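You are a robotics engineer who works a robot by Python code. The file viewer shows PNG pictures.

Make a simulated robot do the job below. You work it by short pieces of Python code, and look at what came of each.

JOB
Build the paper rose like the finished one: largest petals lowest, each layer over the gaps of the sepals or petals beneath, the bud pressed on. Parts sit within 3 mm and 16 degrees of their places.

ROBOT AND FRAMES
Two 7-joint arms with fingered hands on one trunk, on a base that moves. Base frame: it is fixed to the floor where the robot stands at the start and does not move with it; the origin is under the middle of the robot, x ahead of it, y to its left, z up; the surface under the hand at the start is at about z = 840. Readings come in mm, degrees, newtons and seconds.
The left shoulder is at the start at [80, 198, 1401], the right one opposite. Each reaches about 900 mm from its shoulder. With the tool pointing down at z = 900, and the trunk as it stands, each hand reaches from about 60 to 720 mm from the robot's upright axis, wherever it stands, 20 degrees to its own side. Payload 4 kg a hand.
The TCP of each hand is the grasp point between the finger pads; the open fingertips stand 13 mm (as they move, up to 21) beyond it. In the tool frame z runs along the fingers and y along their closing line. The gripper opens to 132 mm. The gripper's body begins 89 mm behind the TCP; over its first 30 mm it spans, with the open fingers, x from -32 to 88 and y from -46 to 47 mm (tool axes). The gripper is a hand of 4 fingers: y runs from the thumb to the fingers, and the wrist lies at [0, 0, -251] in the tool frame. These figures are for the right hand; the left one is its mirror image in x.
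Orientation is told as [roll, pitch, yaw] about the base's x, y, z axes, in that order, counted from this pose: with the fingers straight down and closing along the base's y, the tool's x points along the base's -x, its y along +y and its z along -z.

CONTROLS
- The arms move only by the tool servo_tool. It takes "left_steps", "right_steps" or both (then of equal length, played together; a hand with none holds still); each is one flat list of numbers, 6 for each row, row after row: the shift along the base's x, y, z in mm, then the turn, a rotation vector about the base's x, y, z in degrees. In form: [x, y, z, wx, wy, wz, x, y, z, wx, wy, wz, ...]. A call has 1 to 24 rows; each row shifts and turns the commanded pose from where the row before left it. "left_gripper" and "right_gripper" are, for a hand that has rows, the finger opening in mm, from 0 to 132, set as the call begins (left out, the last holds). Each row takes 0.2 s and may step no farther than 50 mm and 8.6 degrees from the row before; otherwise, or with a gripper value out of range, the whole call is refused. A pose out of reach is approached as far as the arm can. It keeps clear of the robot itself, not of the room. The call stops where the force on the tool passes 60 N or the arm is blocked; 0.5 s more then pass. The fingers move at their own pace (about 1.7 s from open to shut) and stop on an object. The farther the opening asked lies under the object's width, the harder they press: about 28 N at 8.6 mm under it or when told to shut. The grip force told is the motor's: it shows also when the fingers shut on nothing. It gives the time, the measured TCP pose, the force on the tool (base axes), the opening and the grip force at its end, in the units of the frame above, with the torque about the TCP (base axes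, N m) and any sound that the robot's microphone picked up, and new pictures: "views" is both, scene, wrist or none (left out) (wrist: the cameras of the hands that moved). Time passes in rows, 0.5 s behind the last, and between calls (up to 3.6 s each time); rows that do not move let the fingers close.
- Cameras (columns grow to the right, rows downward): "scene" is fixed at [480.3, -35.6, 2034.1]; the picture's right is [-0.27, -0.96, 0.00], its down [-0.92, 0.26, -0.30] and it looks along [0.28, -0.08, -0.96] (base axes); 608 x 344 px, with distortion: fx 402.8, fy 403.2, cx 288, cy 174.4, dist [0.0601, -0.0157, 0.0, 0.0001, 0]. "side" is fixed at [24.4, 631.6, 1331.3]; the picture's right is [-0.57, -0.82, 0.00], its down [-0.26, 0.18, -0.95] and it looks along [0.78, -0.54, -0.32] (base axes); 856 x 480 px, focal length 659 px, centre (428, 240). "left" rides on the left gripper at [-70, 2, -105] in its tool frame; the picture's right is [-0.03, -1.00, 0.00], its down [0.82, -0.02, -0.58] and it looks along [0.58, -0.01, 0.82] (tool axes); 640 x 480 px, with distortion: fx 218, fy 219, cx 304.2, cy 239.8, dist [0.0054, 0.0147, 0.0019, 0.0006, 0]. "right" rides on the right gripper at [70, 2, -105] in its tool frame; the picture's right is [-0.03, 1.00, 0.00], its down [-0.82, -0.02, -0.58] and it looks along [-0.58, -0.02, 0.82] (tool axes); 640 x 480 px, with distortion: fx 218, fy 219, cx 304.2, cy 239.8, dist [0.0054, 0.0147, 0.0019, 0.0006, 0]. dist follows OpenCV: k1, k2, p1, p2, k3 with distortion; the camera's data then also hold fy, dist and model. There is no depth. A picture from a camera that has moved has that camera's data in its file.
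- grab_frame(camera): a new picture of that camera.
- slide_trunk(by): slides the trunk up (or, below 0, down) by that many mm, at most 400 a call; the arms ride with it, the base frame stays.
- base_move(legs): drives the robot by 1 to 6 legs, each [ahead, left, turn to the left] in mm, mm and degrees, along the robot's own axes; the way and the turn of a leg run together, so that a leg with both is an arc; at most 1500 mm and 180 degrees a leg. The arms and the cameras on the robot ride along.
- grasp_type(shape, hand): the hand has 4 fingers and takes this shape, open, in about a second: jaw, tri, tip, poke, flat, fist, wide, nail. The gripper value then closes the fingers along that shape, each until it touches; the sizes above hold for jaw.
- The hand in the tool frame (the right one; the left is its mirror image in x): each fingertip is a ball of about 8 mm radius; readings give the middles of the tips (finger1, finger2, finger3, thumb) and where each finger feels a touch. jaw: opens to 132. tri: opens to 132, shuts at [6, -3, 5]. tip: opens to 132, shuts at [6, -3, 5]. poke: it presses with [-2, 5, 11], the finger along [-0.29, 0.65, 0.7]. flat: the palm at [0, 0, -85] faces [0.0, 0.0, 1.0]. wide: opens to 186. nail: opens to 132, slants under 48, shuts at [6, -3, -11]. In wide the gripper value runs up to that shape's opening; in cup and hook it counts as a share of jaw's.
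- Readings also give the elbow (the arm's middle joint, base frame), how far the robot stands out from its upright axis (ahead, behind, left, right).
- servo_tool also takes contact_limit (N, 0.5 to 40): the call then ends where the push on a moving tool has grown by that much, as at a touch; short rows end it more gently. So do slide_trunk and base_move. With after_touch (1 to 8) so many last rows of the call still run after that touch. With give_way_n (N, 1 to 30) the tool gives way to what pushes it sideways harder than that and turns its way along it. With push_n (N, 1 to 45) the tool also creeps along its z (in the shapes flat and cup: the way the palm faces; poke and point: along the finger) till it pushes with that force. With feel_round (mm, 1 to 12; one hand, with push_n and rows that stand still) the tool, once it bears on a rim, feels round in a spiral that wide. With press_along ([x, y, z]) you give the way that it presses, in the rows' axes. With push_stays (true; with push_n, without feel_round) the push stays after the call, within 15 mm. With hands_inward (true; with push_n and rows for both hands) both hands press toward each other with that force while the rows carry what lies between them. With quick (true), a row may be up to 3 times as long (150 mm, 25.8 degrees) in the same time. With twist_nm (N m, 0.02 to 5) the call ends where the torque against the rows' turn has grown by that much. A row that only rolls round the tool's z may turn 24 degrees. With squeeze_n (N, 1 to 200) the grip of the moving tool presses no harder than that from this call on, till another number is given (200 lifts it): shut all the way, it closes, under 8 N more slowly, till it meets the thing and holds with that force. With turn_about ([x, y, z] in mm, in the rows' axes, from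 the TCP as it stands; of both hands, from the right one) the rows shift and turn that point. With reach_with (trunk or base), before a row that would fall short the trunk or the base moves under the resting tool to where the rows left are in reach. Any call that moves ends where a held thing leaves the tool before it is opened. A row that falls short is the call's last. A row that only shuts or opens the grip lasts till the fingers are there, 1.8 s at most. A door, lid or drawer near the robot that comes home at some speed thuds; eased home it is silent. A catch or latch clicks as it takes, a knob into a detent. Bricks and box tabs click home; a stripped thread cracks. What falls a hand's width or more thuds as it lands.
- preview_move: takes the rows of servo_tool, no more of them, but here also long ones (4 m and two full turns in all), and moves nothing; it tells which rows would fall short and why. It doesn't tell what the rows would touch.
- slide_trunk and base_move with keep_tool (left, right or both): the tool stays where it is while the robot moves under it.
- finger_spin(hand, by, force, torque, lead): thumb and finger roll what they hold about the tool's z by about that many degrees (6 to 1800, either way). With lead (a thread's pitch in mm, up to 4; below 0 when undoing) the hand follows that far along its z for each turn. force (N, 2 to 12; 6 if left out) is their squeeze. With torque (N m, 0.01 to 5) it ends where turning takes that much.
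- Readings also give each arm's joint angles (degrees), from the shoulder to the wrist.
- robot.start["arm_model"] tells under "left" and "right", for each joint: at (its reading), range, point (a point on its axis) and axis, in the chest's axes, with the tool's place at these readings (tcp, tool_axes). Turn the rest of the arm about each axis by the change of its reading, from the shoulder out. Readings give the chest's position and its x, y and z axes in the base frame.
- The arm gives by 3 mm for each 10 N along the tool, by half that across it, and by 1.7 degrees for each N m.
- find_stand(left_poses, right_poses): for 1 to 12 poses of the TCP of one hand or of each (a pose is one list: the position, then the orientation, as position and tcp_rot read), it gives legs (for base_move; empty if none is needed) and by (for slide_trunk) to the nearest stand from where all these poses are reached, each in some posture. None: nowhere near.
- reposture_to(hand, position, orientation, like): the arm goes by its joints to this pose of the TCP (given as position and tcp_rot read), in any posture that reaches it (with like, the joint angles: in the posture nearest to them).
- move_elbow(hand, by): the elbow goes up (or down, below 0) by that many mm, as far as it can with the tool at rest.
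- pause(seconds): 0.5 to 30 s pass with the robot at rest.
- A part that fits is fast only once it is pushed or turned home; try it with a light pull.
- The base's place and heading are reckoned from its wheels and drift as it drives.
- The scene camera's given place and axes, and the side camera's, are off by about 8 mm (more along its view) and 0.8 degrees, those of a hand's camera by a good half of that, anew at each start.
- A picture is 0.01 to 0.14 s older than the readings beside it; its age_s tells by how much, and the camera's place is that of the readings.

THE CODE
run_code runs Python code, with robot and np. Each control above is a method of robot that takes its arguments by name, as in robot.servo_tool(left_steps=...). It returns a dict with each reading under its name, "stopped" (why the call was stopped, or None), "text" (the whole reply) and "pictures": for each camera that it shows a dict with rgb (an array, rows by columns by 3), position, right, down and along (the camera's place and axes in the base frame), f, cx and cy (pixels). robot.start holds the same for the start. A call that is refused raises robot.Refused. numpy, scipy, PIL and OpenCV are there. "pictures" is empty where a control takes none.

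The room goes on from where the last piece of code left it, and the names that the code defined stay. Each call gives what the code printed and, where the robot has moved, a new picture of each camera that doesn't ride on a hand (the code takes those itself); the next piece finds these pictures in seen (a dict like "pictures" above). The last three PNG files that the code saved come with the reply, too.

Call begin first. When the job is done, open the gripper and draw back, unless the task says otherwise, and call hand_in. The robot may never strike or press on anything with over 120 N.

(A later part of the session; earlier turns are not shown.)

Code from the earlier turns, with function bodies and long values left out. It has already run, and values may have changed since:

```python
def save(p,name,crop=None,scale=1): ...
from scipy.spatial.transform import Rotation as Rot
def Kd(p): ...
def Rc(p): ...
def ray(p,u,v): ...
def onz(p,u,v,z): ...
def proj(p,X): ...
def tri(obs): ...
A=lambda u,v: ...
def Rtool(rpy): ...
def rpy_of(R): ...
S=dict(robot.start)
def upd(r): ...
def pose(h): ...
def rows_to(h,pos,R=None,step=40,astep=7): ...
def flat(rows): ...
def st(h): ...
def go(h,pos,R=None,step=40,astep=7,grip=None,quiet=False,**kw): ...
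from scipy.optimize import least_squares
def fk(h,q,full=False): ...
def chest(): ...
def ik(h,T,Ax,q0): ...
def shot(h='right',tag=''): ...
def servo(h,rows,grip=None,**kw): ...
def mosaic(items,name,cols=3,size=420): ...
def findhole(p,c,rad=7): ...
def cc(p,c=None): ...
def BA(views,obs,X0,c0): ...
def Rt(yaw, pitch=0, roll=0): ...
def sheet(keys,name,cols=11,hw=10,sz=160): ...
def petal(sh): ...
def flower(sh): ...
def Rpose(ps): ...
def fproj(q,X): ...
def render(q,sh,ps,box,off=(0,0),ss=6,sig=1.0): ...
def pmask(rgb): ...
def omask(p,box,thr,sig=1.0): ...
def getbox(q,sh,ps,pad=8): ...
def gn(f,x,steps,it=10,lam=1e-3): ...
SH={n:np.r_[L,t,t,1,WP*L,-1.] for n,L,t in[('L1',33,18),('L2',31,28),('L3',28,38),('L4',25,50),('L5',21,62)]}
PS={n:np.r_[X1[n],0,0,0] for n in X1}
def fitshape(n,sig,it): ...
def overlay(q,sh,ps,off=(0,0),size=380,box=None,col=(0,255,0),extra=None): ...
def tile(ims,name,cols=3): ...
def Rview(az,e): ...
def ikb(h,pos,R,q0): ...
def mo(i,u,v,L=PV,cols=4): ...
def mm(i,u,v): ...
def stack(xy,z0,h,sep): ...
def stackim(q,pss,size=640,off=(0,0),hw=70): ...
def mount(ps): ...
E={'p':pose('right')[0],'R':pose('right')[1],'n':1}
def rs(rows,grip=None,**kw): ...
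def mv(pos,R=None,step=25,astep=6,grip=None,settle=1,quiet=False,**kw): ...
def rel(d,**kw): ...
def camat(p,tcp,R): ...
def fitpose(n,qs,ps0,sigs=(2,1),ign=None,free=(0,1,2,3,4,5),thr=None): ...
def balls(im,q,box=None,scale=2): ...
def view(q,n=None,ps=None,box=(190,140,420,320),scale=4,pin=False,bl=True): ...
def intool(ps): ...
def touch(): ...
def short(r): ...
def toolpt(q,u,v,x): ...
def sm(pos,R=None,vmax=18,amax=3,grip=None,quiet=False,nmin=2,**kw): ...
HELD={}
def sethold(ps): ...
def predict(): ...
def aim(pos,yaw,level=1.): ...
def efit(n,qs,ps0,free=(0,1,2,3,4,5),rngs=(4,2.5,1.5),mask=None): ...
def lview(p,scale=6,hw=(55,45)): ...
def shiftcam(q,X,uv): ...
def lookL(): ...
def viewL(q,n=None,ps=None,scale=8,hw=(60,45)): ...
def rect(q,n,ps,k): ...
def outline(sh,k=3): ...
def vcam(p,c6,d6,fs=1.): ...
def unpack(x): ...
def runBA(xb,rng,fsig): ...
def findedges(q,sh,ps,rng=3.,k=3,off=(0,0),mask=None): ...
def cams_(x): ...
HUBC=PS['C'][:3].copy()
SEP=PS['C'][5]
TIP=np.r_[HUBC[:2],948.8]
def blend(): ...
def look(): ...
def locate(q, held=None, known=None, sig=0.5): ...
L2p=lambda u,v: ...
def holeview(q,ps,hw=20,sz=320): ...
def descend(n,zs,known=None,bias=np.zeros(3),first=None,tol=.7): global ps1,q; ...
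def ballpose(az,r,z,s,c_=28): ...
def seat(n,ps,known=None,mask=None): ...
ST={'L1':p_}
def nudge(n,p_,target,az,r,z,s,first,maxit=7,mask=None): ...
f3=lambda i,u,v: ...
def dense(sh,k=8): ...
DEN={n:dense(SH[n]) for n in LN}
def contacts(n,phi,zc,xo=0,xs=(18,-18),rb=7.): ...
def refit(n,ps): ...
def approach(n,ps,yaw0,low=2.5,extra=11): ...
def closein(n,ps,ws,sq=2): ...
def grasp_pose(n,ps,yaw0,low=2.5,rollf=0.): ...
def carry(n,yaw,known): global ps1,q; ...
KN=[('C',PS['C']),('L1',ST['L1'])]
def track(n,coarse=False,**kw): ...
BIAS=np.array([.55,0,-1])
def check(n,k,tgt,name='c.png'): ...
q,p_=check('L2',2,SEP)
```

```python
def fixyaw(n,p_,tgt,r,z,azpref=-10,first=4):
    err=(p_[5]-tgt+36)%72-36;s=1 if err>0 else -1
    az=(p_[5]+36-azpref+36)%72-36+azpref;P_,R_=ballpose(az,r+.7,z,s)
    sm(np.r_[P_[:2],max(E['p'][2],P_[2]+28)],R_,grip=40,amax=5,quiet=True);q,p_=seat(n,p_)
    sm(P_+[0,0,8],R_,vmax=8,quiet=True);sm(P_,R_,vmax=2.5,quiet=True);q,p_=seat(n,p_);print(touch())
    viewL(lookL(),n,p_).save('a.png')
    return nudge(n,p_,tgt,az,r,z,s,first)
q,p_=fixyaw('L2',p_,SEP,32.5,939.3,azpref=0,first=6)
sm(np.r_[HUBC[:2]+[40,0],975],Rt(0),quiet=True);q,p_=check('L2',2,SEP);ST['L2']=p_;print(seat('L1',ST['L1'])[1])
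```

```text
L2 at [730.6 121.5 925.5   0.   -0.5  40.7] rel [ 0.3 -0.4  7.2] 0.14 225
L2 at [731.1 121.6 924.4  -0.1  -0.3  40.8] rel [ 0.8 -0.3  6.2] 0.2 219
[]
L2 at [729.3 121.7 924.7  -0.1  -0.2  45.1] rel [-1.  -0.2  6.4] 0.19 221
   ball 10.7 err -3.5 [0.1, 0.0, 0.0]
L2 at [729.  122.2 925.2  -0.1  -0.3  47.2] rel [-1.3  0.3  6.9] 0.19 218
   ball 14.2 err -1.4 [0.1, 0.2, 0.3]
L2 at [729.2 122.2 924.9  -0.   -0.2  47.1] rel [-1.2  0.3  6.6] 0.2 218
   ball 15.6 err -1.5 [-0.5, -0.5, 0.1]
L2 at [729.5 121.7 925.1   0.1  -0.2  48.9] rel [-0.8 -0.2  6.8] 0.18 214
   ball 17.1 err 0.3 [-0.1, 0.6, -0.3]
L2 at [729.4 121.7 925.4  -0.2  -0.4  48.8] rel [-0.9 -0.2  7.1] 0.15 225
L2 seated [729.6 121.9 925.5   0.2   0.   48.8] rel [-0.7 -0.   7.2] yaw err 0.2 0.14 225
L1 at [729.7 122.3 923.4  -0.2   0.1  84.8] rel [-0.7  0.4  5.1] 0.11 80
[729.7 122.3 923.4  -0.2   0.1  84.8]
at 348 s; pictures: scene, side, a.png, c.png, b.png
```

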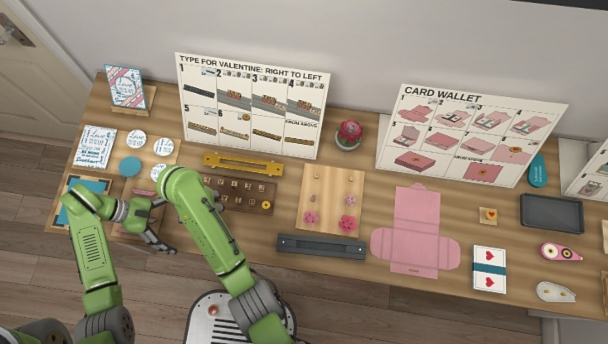

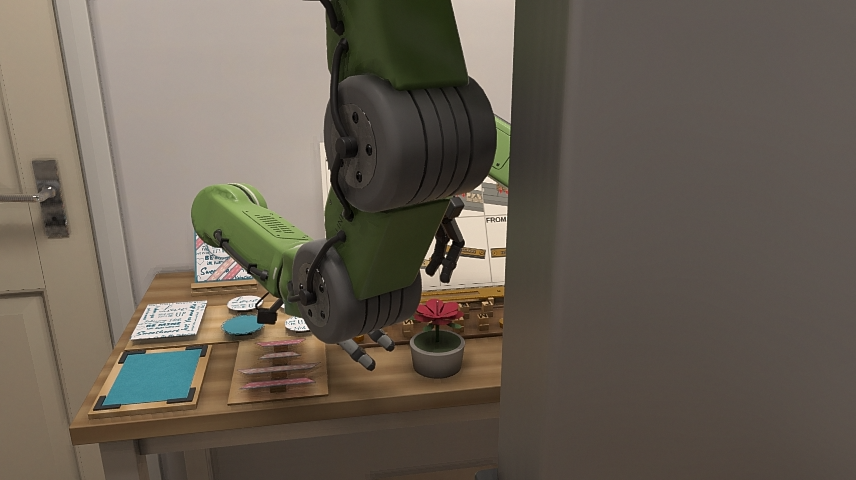

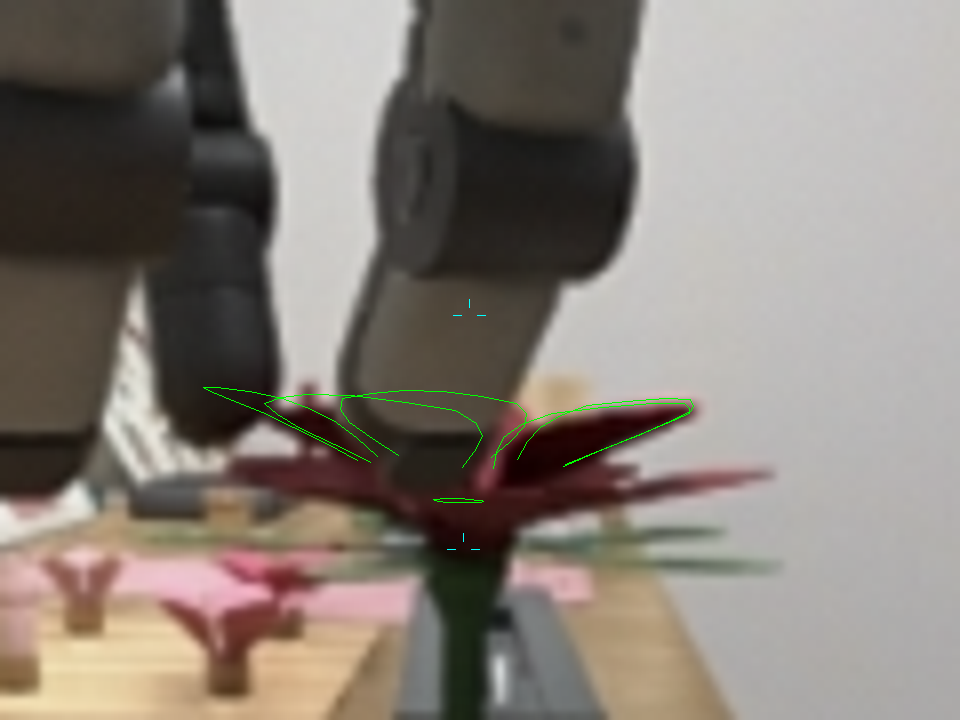

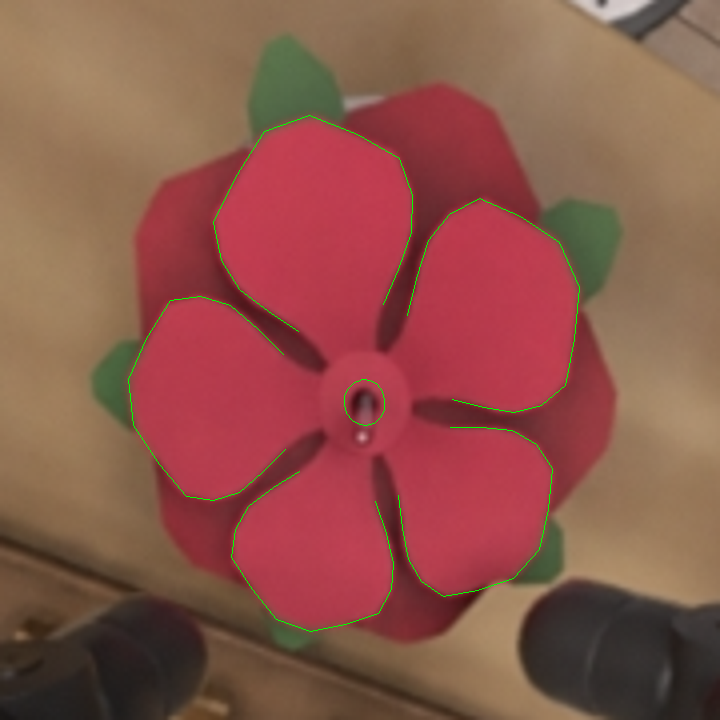

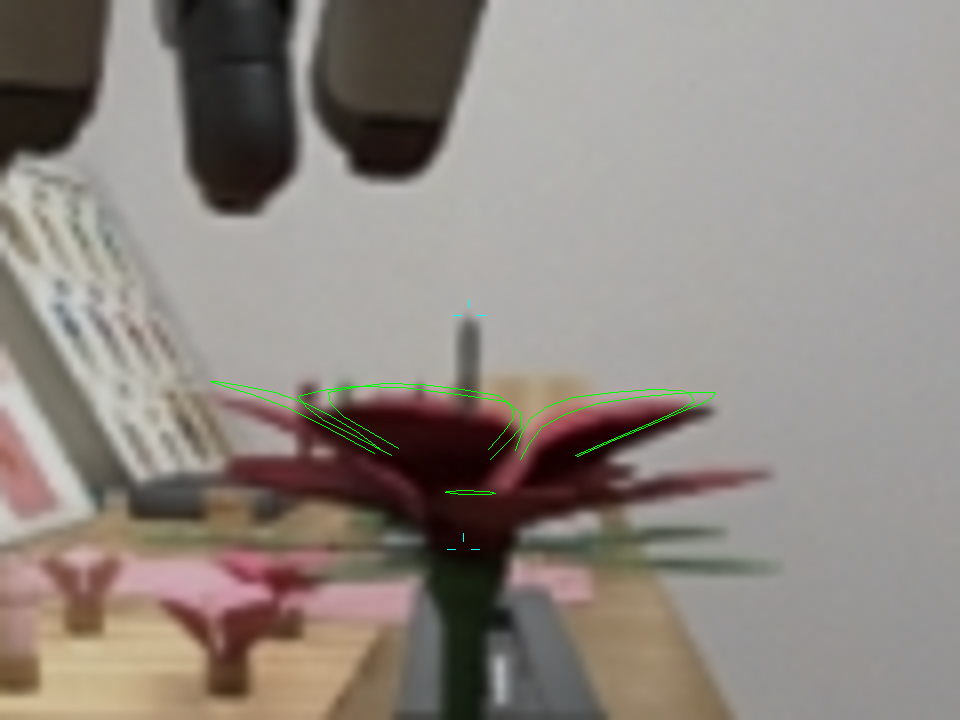

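```python
def need(n,t,phi=0,roll=0,pitch=0,xo=0,sl=32,rb=7.2,dz=-1.8):
    # layer origin at tool height -t (up positive here), ball centres at -5; V side is +y for phi=0
    Pn=(DEN[n]+[0,0,dz])@(Rot.from_euler('xy',[roll,pitch],degrees=True)*Rot.from_euler('z',90+phi,degrees=True)).as_matrix().T+[xo,0,5-t];out=[]
    tb,cb=np.tan(np.radians(sl)),np.cos(np.radians(sl))
    for s in(1,-1):
        for x in(18,-18):
            rr=rb**2-(Pn[:,0]-x)**2;ok=rr>0;Pk=Pn[ok];r_=np.sqrt(rr[ok]);h=Pk[:,2]
            y=np.where(h>r_*np.sin(np.radians(sl)),s*Pk[:,1]+r_/cb-h*tb,np.where(np.abs(h)<r_,s*Pk[:,1]+np.sqrt(np.maximum(r_**2-h**2,0)),-99))
            i=y.argmax();out.append((round(y[i],1),round(h[i],1),round(abs(Pk[i,0]-x),1)))
    return out
print('L2 check',need('L2',13.4,0,2.4),need('L2',8.2,0,.6))
for n in('L3','L4','L5'):
    for t in(14,11,8,5):
        for phi,roll in[(0,0),(0,3),(18,0)]:
            o=need(n,t,phi,roll);print(n,t,phi,roll,o,'w',round((o[0][0]+o[1][0]+o[2][0]+o[3][0])/2-16,1))
```

```text
9), np.float64(3.8))] w 36.1
L3 14 18 0 [(np.float64(25.9), np.float64(3.0), np.float64(1.3)), (np.float64(27.2), np.float64(4.1), np.float64(6.0)), (np.float64(25.9), np.float64(3.0), np.float64(1.3)), (np.float64(27.2), np.float64(4.1), np.float64(6.0))] w 37.1
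L3 11 0 0 [(np.float64(21.5), np.float64(3.4), np.float64(3.0)), (np.float64(21.5), np.float64(3.4), np.float64(3.0)), (np.float64(26.9), np.float64(7.2), np.float64(3.6)), (np.float64(26.9), np.float64(7.2), np.float64(3.6))] w 32.4
L3 11 0 3 [(np.float64(20.5), np.float64(4.2), np.float64(3.0)), (np.float64(20.5), np.float64(4.2), np.float64(3.0)), (np.float64(28.3), np.float64(5.9), np.float64(3.6)), (np.float64(28.3), np.float64(5.9), np.float64(3.6))] w 32.8
L3 11 18 0 [(np.float64(24.1), np.float64(5.8), np.float64(1.8)), (np.float64(25.4), np.float64(7.1), np.float64(6.0)), (np.float64(24.1), np.float64(5.8), np.float64(1.8)), (np.float64(25.4), np.float64(7.1), np.float64(6.0))] w 33.5
L3 8 0 0 [(np.float64(19.7), np.float64(6.4), np.float64(3.0)), (np.float64(19.7), np.float64(6.4), np.float64(3.0)), (np.float64(25.0), np.float64(10.2), np.float64(3.6)), (np.float64(25.0), np.float64(10.2), np.float64(3.6))] w 28.7
L3 8 0 3 [(np.float64(18.6), np.float64(7.2), np.float64(3.0)), (np.float64(18.6), np.float64(7.2), np.float64(3.0)), (np.float64(26.5), np.float64(8.9), np.float64(3.6)), (np.float64(26.5), np.float64(8.9), np.float64(3.6))] w 29.1
L3 8 18 0 [(np.float64(22.2), np.float64(8.8), np.float64(1.8)), (np.float64(23.5), np.float64(10.1), np.float64(6.0)), (np.float64(22.2), np.float64(8.8), np.float64(1.8)), (np.float64(23.5), np.float64(10.1), np.float64(6.0))] w 29.7
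L3 5 0 0 [(np.float64(17.8), np.float64(9.4), np.float64(3.0)), (np.float64(17.8), np.float64(9.4), np.float64(3.0)), (np.float64(23.1), np.float64(13.2), np.float64(3.6)), (np.float64(23.1), np.float64(13.2), np.float64(3.6))] w 24.9
L3 5 0 3 [(np.float64(16.8), np.float64(10.2), np.float64(3.0)), (np.float64(16.8), np.float64(10.2), np.float64(3.0)), (np.float64(24.6), np.float64(11.9), np.float64(3.6)), (np.float64(24.6), np.float64(11.9), np.float64(3.6))] w 25.4
L3 5 18 0 [(np.float64(20.3), np.float64(11.8), np.float64(1.8)), (np.float64(21.6), np.float64(13.1), np.float64(6.0)), (np.float64(20.3), np.float64(11.8), np.float64(1.8)), (np.float64(21.6), np.float64(13.1), np.float64(6.0))] w 25.9
L4 14 0 0 [(np.float64(18.6), np.float64(1.2), np.float64(2.9)), (np.float64(18.6), np.float64(1.2), np.float64(2.9)), (np.float64(22.7), np.float64(4.1), np.float64(3.9)), (np.float64(22.7), np.float64(4.1), np.float64(3.9))] w 25.3
L4 14 0 3 [(np.float64(17.9), np.float64(1.6), np.float64(3.3)), (np.float64(17.9), np.float64(1.6), np.float64(3.3)), (np.float64(24.0), np.float64(3.1), np.float64(4.0)), (np.float64(24.0), np.float64(3.1), np.float64(4.0))] w 25.9
L4 14 18 0 [(np.float64(21.6), np.float64(3.7), np.float64(2.1)), (np.float64(19.1), np.float64(1.5), np.float64(6.2)), (np.float64(21.6), np.float64(3.7), np.float64(2.1)), (np.float64(19.1), np.float64(1.5), np.float64(6.2))] w 24.7
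L4 11 0 0 [(np.float64(17.3), np.float64(3.7), np.float64(3.7)), (np.float64(17.3), np.float64(3.7), np.float64(3.7)), (np.float64(20.8), np.float64(7.1), np.float64(3.9)), (np.float64(20.8), np.float64(7.1), np.float64(3.9))] w 22.1
L4 11 0 3 [(np.float64(16.4), np.float64(4.3), np.float64(3.7)), (np.float64(16.4), np.float64(4.3), np.float64(3.7)), (np.float64(22.1), np.float64(6.1), np.float64(4.0)), (np.float64(22.1), np.float64(6.1), np.float64(4.0))] w 22.5
L4 11 18 0 [(np.float64(19.8), np.float64(6.7), np.float64(2.1)), (np.float64(17.3), np.float64(4.4), np.float64(6.0)), (np.float64(19.8), np.float64(6.7), np.float64(2.1)), (np.float64(17.3), np.float64(4.4), np.float64(6.0))] w 21.1
L4 8 0 0 [(np.float64(15.4), np.float64(6.7), np.float64(3.7)), (np.float64(15.4), np.float64(6.7), np.float64(3.7)), (np.float64(19.0), np.float64(10.1), np.float64(3.9)), (np.float64(19.0), np.float64(10.1), np.float64(3.9))] w 18.4
L4 8 0 3 [(np.float64(14.5), np.float64(7.3), np.float64(3.7)), (np.float64(14.5), np.float64(7.3), np.float64(3.7)), (np.float64(20.2), np.float64(9.1), np.float64(4.0)), (np.float64(20.2), np.float64(9.1), np.float64(4.0))] w 18.7
L4 8 18 0 [(np.float64(17.9), np.float64(9.7), np.float64(2.1)), (np.float64(15.4), np.float64(7.4), np.float64(6.0)), (np.float64(17.9), np.float64(9.7), np.float64(2.1)), (np.float64(15.4), np.float64(7.4), np.float64(6.0))] w 17.3
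L4 5 0 0 [(np.float64(13.6), np.float64(9.7), np.float64(3.7)), (np.float64(13.6), np.float64(9.7), np.float64(3.7)), (np.float64(17.1), np.float64(13.1), np.float64(3.9)), (np.float64(17.1), np.float64(13.1), np.float64(3.9))] w 14.7
L4 5 0 3 [(np.float64(12.6), np.float64(10.3), np.float64(3.7)), (np.float64(12.6), np.float64(10.3), np.float64(3.7)), (np.float64(18.4), np.float64(12.1), np.float64(4.0)), (np.float64(18.4), np.float64(12.1), np.float64(4.0))] w 15.0
L4 5 18 0 [(np.float64(16.0), np.float64(12.7), np.float64(2.1)), (np.float64(13.6), np.float64(10.4), np.float64(6.0)), (np.float64(16.0), np.float64(12.7), np.float64(2.1)), (np.float64(13.6), np.float64(10.4), np.float64(6.0))] w 13.6
L5 14 0 0 [(np.float64(13.7), np.float64(3.4), np.float64(4.2)), (np.float64(13.7), np.float64(3.4), np.float64(4.2)), (np.float64(15.6), np.float64(5.1), np.float64(5.5)), (np.float64(15.6), np.float64(5.1), np.float64(5.5))] w 13.3
L5 14 0 3 [(np.float64(12.7), np.float64(3.9), np.float64(4.2)), (np.float64(12.7), np.float64(3.9), np.float64(4.2)), (np.float64(16.8), np.float64(4.4), np.float64(5.5)), (np.float64(16.8), np.float64(4.4), np.float64(5.5))] w 13.5
L5 14 18 0 [(np.float64(15.8), np.float64(5.1), np.float64(4.7)), (np.float64(11.6), np.float64(1.3), np.float64(4.7)), (np.float64(15.8), np.float64(5.1), np.float64(4.7)), (np.float64(11.6), np.float64(1.3), np.float64(4.7))] w 11.4
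L5 11 0 0 [(np.float64(11.8), np.float64(6.4), np.float64(4.2)), (np.float64(11.8), np.float64(6.4), np.float64(4.2)), (np.float64(13.7), np.float64(8.1), np.float64(5.5)), (np.float64(13.7), np.float64(8.1), np.float64(5.5))] w 9.5
L5 11 0 3 [(np.float64(10.9), np.float64(6.9), np.float64(4.2)), (np.float64(10.9), np.float64(6.9), np.float64(4.2)), (np.float64(14.9), np.float64(7.4), np.float64(5.5)), (np.float64(14.9), np.float64(7.4), np.float64(5.5))] w 9.8
L5 11 18 0 [(np.float64(13.9), np.float64(8.1), np.float64(4.7)), (np.float64(10.1), np.float64(3.9), np.float64(5.3)), (np.float64(13.9), np.float64(8.1), np.float64(4.7)), (np.float64(10.1), np.float64(3.9), np.float64(5.3))] w 8.0
L5 8 0 0 [(np.float64(9.9), np.float64(9.4), np.float64(4.2)), (np.float64(9.9), np.float64(9.4), np.float64(4.2)), (np.float64(11.8), np.float64(11.1), np.float64(5.5)), (np.float64(11.8), np.float64(11.1), np.float64(5.5))] w 5.7
L5 8 0 3 [(np.float64(9.0), np.float64(9.9), np.float64(4.2)), (np.float64(9.0), np.float64(9.9), np.float64(4.2)), (np.float64(13.0), np.float64(10.4), np.float64(5.5)), (np.float64(13.0), np.float64(10.4), np.float64(5.5))] w 6.0
L5 8 18 0 [(np.float64(12.0), np.float64(11.1), np.float64(4.7)), (np.float64(8.2), np.float64(6.9), np.float64(5.3)), (np.float64(12.0), np.float64(11.1), np.float64(4.7)), (np.float64(8.2), np.float64(6.9), np.float64(5.3))] w 4.2
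L5 5 0 0 [(np.float64(8.1), np.float64(12.4), np.float64(4.2)), (np.float64(8.1), np.float64(12.4), np.float64(4.2)), (np.float64(10.0), np.float64(14.1), np.float64(5.5)), (np.float64(10.0), np.float64(14.1), np.float64(5.5))] w 2.1
L5 5 0 3 [(np.float64(7.1), np.float64(12.9), np.float64(4.2)), (np.float64(7.1), np.float64(12.9), np.float64(4.2)), (np.float64(11.1), np.float64(13.4), np.float64(5.5)), (np.float64(11.1), np.float64(13.4), np.float64(5.5))] w 2.2
L5 5 18 0 [(np.float64(10.1), np.float64(14.1), np.float64(4.7)), (np.float64(6.3), np.float64(9.9), np.float64(5.3)), (np.float64(10.1), np.float64(14.1), np.float64(4.7)), (np.float64(6.3), np.float64(9.9), np.float64(5.3))] w 0.4
at 348 s; pictures: none, as the robot has not moved
```

```python
CR=dict(L3=(3.85,3.,32.),L4=(2.85,3.,21.5),L5=(1.7,2.,11.))
def cradle_pose(n,ps,yaw0,t):
    k=round((yaw0+90-ps[5])/36);yaw=ps[5]+36*k-90;s=1 if k%2==0 else -1
    oy,ro,w=CR[n];R=Rt(yaw,0,-s*ro)
    return ps[:3]-R@np.array([0,s*oy,t]),R,s,yaw
def scoop(n,yaw0,wopen,t=4):
    ps=PS[n].copy();ps[3:5]=0;G,RG,s,yaw=cradle_pose(n,ps,yaw0,t);print(G,yaw,s)
    if np.linalg.norm(G[:2]-E['p'][:2])>60: mv(np.r_[G[:2],965],RG,step=35,grip=wopen,quiet=True)
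    sm(G+[0,0,45],RG,grip=wopen,quiet=True);q,ps=refit(n,ps)
    for dz in(25,12,0,0):
        ps[3:5]=0;G,RG,s,yaw=cradle_pose(n,ps,yaw0,t);sm(G+[0,0,dz],RG,vmax=5,quiet=True);q,ps=refit(n,ps)
        if np.hypot(*ps[3:5])>3: print('touched');break
    print(touch());return q,ps
q,ps1=scoop('L3',-9,52)
view(q,'L3',ps1).save('a.png')
```

```text
[ 640.8 -266.3  865.4] -9.037435239158512 1
L3 [ 641.1 -263.   860.6    0.1   -0.     9.1] 0.12 221 tool [ 1.1  6.1 49.7] F [-0.3, -0.3, 0.2]
L3 [ 640.4 -263.5  860.6   -0.1    0.2    9. ] 0.12 223 tool [ 0.3  4.5 28.8] F [-0.3, -0.1, 0.8]
L3 [ 640.1 -262.8  860.3    0.2    0.5    8.9] 0.17 222 tool [ 0.1  4.8 16. ] F [0.2, 0.2, -0.1]
L3 [ 640.6 -262.5  861.1    0.3    0.4    9. ] 0.17 221 tool [-0.1  4.6  3.7] F [0.0, 0.7, 0.1]
L3 [ 640.4 -262.2  861.6    0.3    0.5    9. ] 0.15 221 tool [0.1 4.  4.2] F [-0.7, -0.8, -0.4]
[]
at 358 s; pictures: scene, side, a.png
```

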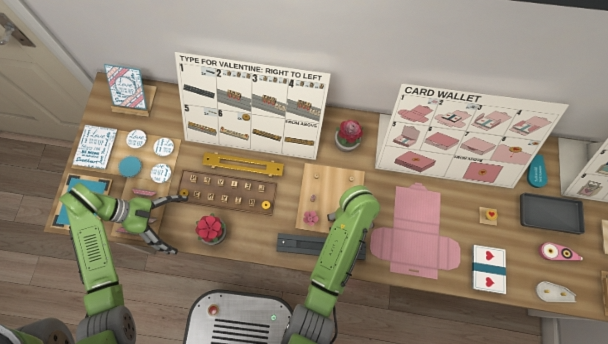

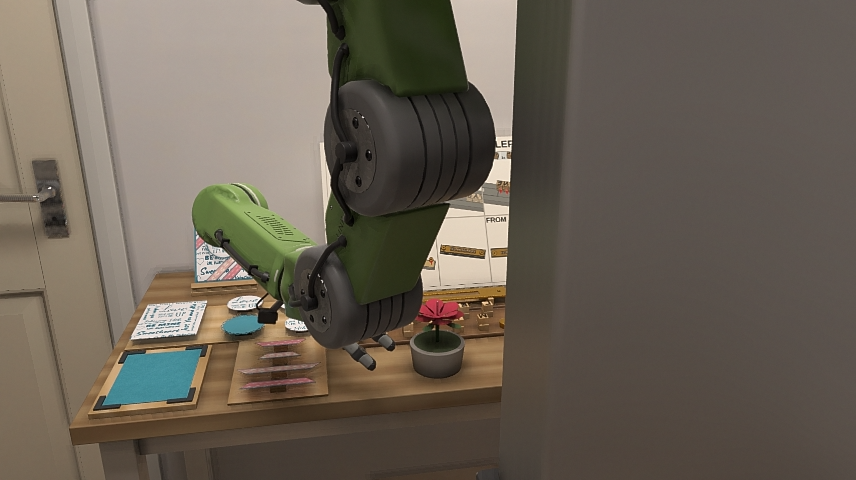

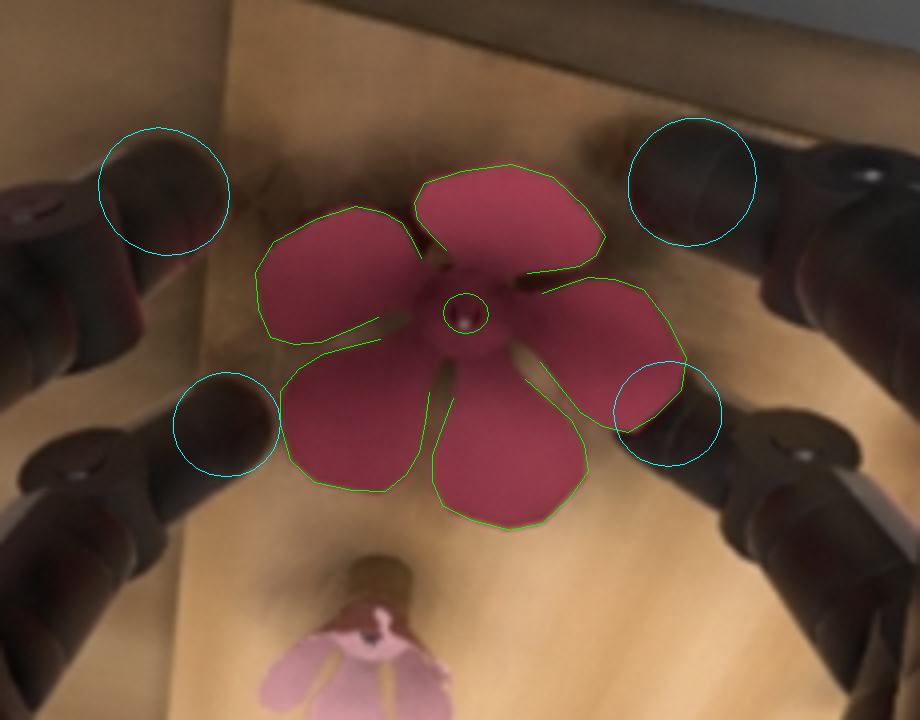

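```python
def liftin(n,ps,w,dzs=(4,3,3,4,6)):
    rs([[0]*6]*3,grip=w+4,squeeze_n=2);rs([[0]*6]*3,grip=w,squeeze_n=2);q,ps=refit(n,ps);ims=[view(q,n,ps,box=(220,160,390,300),scale=3)];print(S['right_grip_width'])
    for dz in dzs:
        sm(E['p']+[0,0,dz],vmax=2,quiet=True);q,ps=refit(n,ps);ims.append(view(q,n,ps,box=(220,160,390,300),scale=3))
        if np.hypot(*ps[3:5])>14: break
    sethold(ps);tile(ims,'a.png',3);return q,ps
q,ps1=liftin('L3',ps1,32)
upd(robot.pause(seconds=1.5));q,ps1=track('L3')
```

```text
L3 [ 640.4 -262.2  861.7    0.1    0.4    8.9] 0.18 221 tool [0.1 4.  4.1] F [0.4, 1.1, -0.4]
30.5
L3 [ 641.1 -262.4  862.5   -0.4    0.6    8.7] 0.17 225 tool [0.2 3.7 7.6] F [-0.6, 0.3, -0.1]
L3 [ 640.5 -262.3  864.9   -0.2    0.4    9. ] 0.2 223 tool [0.1 3.7 7.7] F [0.2, 0.5, -0.4]
L3 [ 640.1 -262.5  867.9   -0.2    0.5    8.9] 0.18 225 tool [0.1 3.7 7.7] F [-0.6, 0.7, -0.2]
L3 [ 640.3 -262.7  871.8   -0.3    0.4    9. ] 0.16 223 tool [0.1 3.7 7.8] F [-0.2, -0.2, 0.2]
L3 [ 641.2 -262.6  877.2    0.2    0.2    9.2] 0.17 224 tool [0.1 3.8 8. ] F [0.4, -0.3, -0.7]
367.5 L3 pose [ 641.1 -262.6  877.2    0.2    0.2    9.2] in tool [0.1 3.8 8. ] moved [ 0.  0. -0.] 0.0 err 0.17 224
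at 367 s; pictures: scene, side, a.png
```

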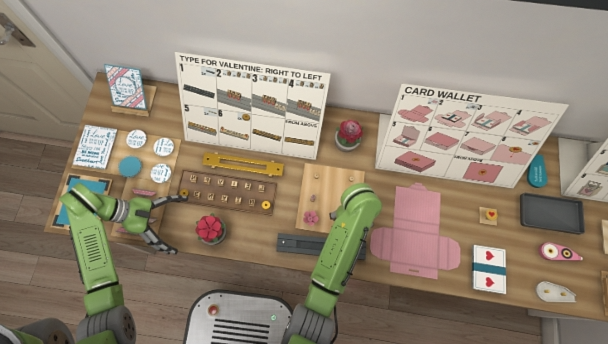

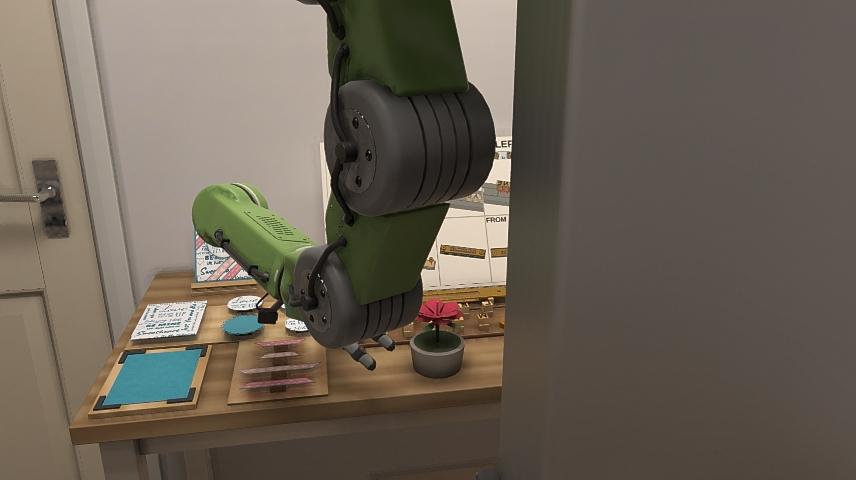

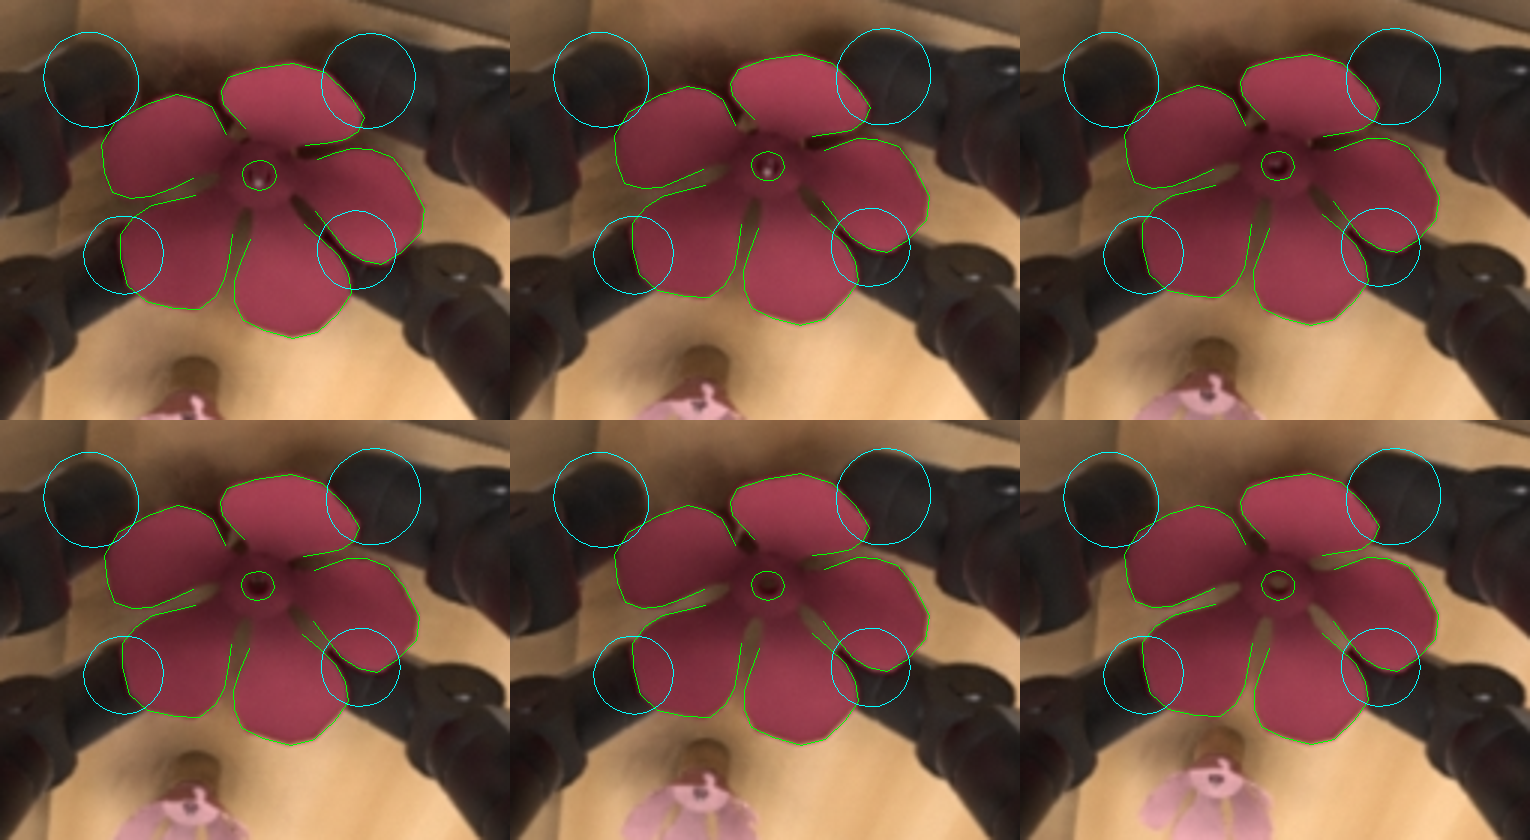

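```python
ST['L2'][:3]=HUBC+[-.4,0,7.0];KN=[('C',PS['C']),('L2',ST['L2']),('L1',ST['L1'])]
def locate(q,held=None,known=None,sig=.5):
    known=known or [('C',PS['C'])];d=np.zeros(3)
    def occ(L):
        m=np.zeros((480,640),bool)
        for n_,p_ in L: m|=render(q,SH[n_],p_,(0,0,640,480),(0,0),1,1.5)>.05
        return lambda u:~m[np.clip(u[:,1],0,479).astype(int),np.clip(u[:,0],0,639).astype(int)]
    masks=[occ(([held] if held else [])+[k for k in known if k[1][2]>ps[2]+1]) for n,ps in known]
    for rng in(3,1.5):
        qq=dict(q);qq['position']=q['position']+d
        Ed=[(outline(SH[n])[0]@Rpose(ps).T+ps[:3],)+findedges(qq,SH[n],ps,rng,mask=m) for (n,ps),m in zip(known,masks)]
        def f(d):
            r=np.concatenate([((fproj(q,W[ok]-d)-e[ok])*nn[ok]).sum(1)*(1 if k==0 else .5) for k,(W,e,nn,ok) in enumerate(Ed) if ok.any()]+[np.zeros(1)])
            return np.r_[np.sign(r)*np.sqrt(np.log1p((r/.4)**2))*.7,d/sig]
        d=least_squares(f,d+1e-3,x_scale=1.).x
    return d,sum(int(e[3].sum()) for e in Ed)
ok=carry('L3',SEP+36,KN);view(q,'L3',ps1,box=(190,20,420,320),scale=3,pin=True).save('c.png')
d,cnt=locate(q,('L3',ps1),KN,sig=3)
if ok and np.linalg.norm(d)<2.5 and cnt>150:
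    sm(*aim(np.r_[TIP[:2]-BIAS[:2],968],predict()[5]+(SEP+36-predict()[5]+36)%72-36,level=1),vmax=8,quiet=True);q,ps1=track('L3')
    descend('L3',[962,958,955],KN,BIAS)
```

```text
369.1 L3 pose [ 640.6 -261.9  897.8    0.2   -0.     9.1] in tool [-0.   3.9  8.1] moved [-0.1  0.1  0.2] 0.2 err 0.17 224
371.0 L3 pose [ 660.5 -230.8  944.8    0.8    0.1    9.1] in tool [0.  4.  8.2] moved [0.  0.1 0.1] 0.7 err 0.18 224
375.5 L3 pose [755.4 -59.4 964.7   0.9   0.1  10.9] in tool [0.1 4.1 8.1] moved [ 0.1  0.1 -0.1] 0.5 err 0.22 221
378.9 L3 pose [774.6 102.6 977.9  -0.3  -0.3  12.8] in tool [-0.1  4.   8.3] moved [-0.2 -0.1  0.2] 0.6 err 0.24 218
[-4.1 -0.3 -5.2] scene shift (array([ 0. ,  0.4, -0.5]), 312)
381.5 L3 pose [729.4 122.5 968.2   0.7  -0.2  12.5] in tool [-0.1  4.1  8.4] moved [-0.   0.2  0.1] 0.8 err 0.19 220
382.5 L3 pose [729.  122.6 962.    0.7  -0.1  12.4] in tool [-0.1  4.1  8.5] moved [-0.  -0.   0.1] 0.1 err 0.17 224
    hole vs tip [-0.   1.2 13.6] [ 0.8  0.5 -0. ] 131 F [0.6, -0.6, -0.1] 0.1
383.5 L3 pose [728.8 121.9 957.7   0.8  -0.2  12.6] in tool [-0.1  4.1  8.4] moved [ 0.1 -0.  -0.1] 0.1 err 0.17 224
    hole vs tip [ 0.  -0.1  9.3] [ 1.  -0.1  0. ] 122 F [0.5, -0.4, -0.1] 0.0
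384.1 L3 pose [729.3 122.2 954.8   0.8  -0.   12.5] in tool [-0.1  4.1  8.4] moved [-0.   0.   0.1] 0.1 err 0.16 223
    hole vs tip [0.4 0.4 6.5] [0.9 0.1 0.1] 115 F [0.8, -0.5, -0.2] 0.2
at 384 s; pictures: scene, side, c.png, a.png, b.png
```

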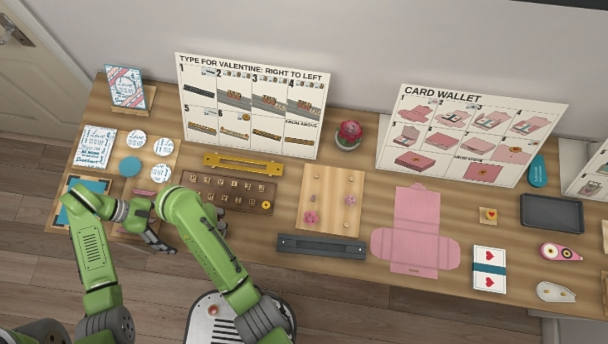

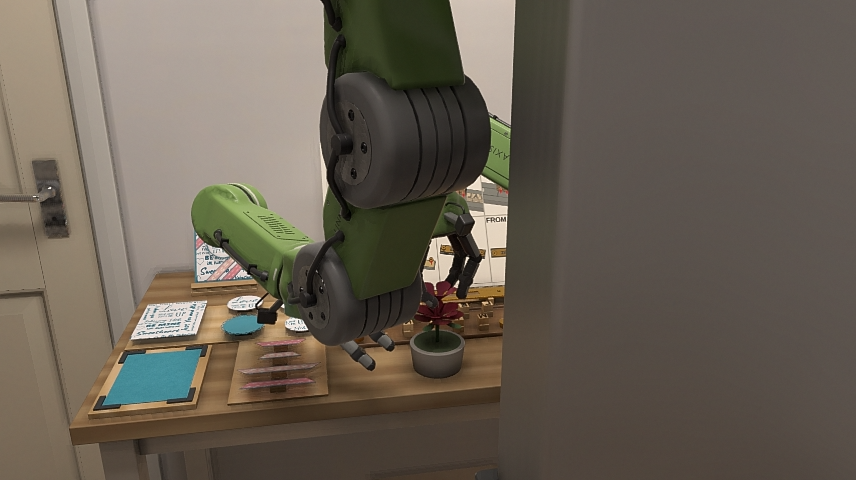

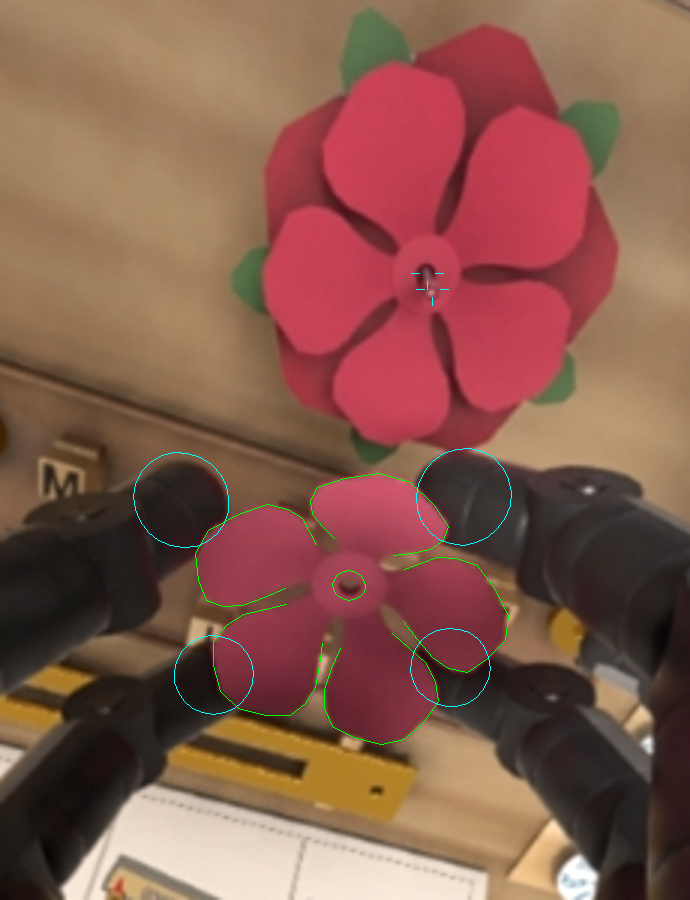

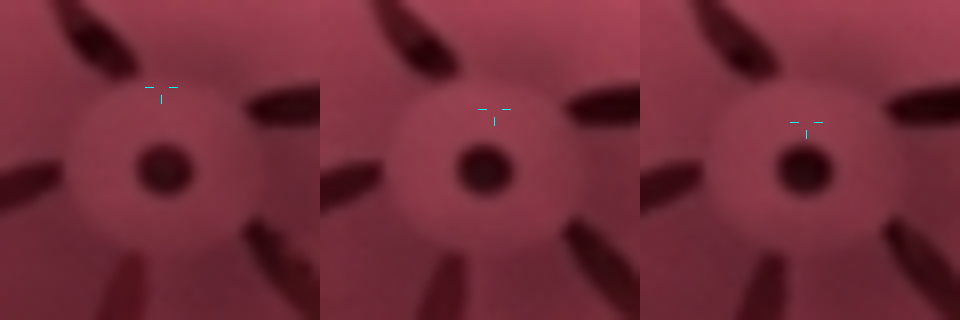

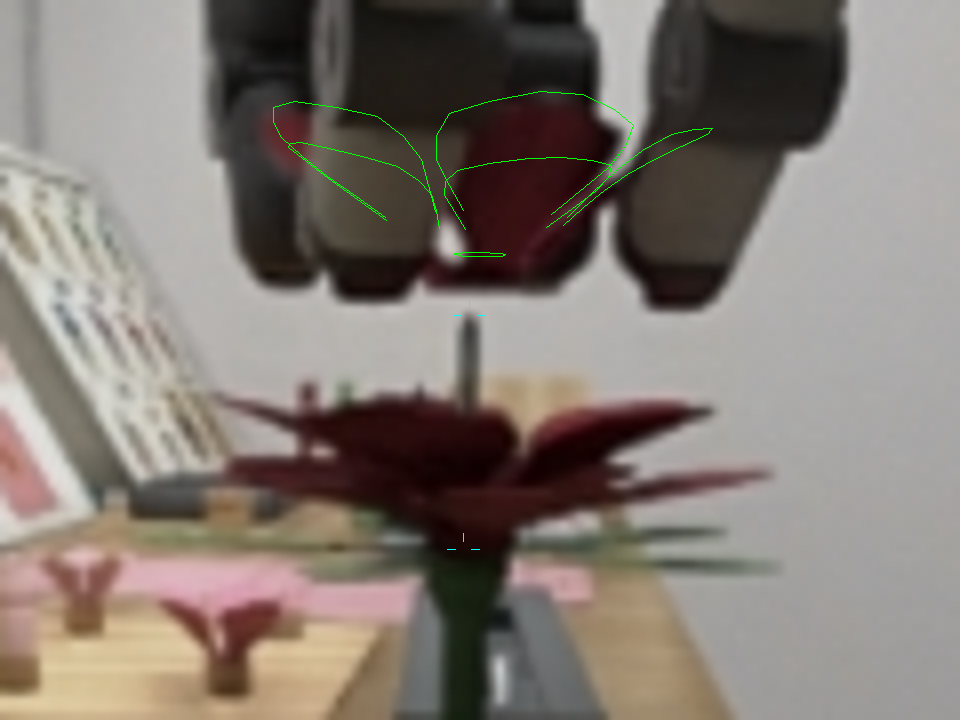

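```python
descend('L3',[952.5,950.3,948,946],KN,BIAS,first=[-.1,-.3],tol=1.)
```

```text
384.8 L3 pose [729.4 122.6 952.9   0.8  -0.1  12.4] in tool [-0.   4.1  8.4] moved [ 0.1  0.  -0.1] 0.0 err 0.17 222
    hole vs tip [0.3 0.  4.4] [ 0.7 -0.6 -0.1] 115 F [0.7, 0.5, -0.6] 0.1
385.5 L3 pose [729.5 122.  950.6   1.6  -0.7  12.5] in tool [-0.5  4.5  8.5] moved [-0.5  0.4  0.1] 1.1 err 0.19 221
    hole vs tip [-0.1 -0.1  1.9] [ 0.2 -0.2 -0.3] 99 F [0.4, 1.1, -0.7] 0.0
386.2 L3 pose [729.2 122.2 947.2   1.6  -0.8  12.6] in tool [-0.6  4.6  8.3] moved [-0.1  0.  -0.2] 0.3 err 0.21 223
    hole vs tip [ 0.1  0.2 -1.3] [ 0.7 -0.1 -0.1] 93 F [-0.3, 0.7, -0.3] 0.1
386.9 L3 pose [729.  121.9 946.1   1.7  -0.8  12.6] in tool [-0.5  4.5  8.3] moved [ 0. -0. -0.] 0.1 err 0.2 221
    hole vs tip [ 0.  -0.1 -2.4] [ 0.8 -0.1 -0.1] 93 F [0.1, -0.8, -0.2] 0.0
at 387 s; pictures: scene, side, a.png, b.png
```

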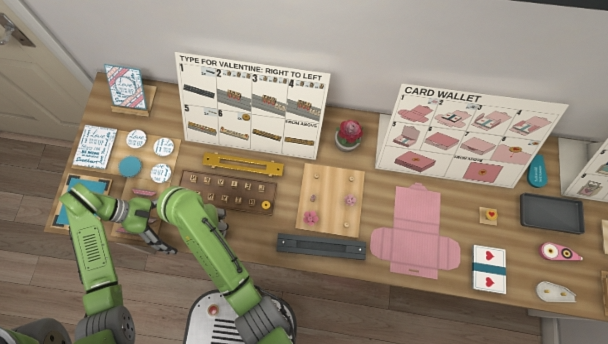

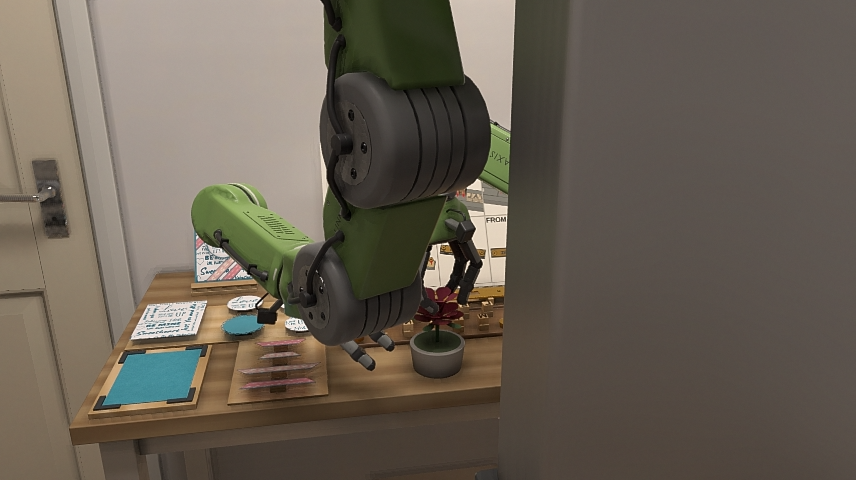

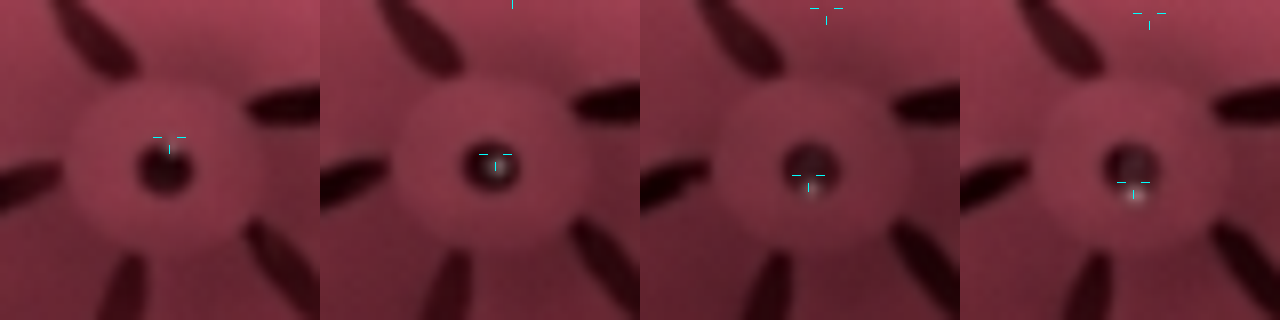

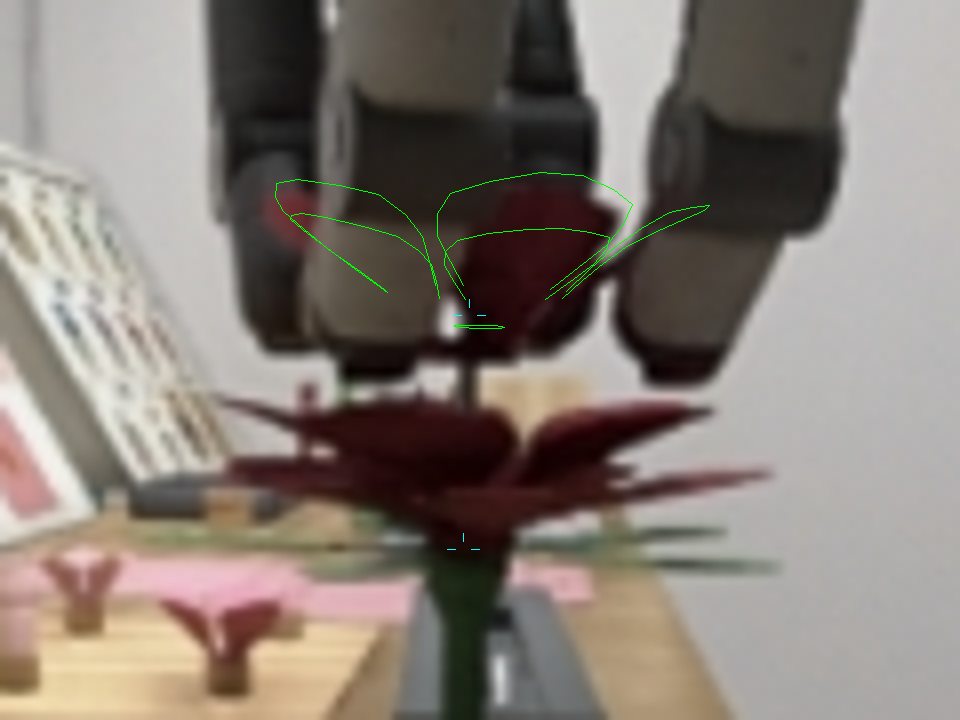

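```python
def release(n,ws):
    global q,ps1
    ps1=predict()
    for w in ws:
        rs([[0]*6]*2,grip=w);q=look();best=[]
        for dz in(0,-3,-6,-10,-14):
            a,e,cnt=efit(n,[q],ps1+[0,0,dz,0,0,0],rngs=(4,2));best.append((e*200/max(cnt,1),a))
        ps1=min(best,key=lambda t:t[0])[1];print(w,S['right_grip_width'],ps1,round(min(b[0] for b in best),2))
sm(E['p']+[0,0,-.8],quiet=True)
release('L3',[35.2,38.4,41.6,50])
sm(E['p']+[0,0,25],vmax=8,quiet=True);sm(np.r_[HUBC[:2]+[40,0],980],Rt(0),quiet=True)
q,p_=check('L3',3,SEP+36)
```

```text
35.2 34.5 [729.1 121.7 943.6   1.   -0.2  10.7] 0.15
38.4 37.3 [729.1 121.5 941.5   1.   -2.6  10.6] 0.14
41.6 39.8 [729.9 122.4 930.5   0.1  -0.   11.2] 0.14
50 49.1 [729.6 122.5 931.   -0.1   0.3  11.1] 0.14
L3 seated [730.9 122.5 930.8  -0.    0.2  83.3] rel [ 0.6  0.6 12.6] yaw err -1.3 0.13 225
at 393 s; pictures: scene, side, c.png, b.png
```

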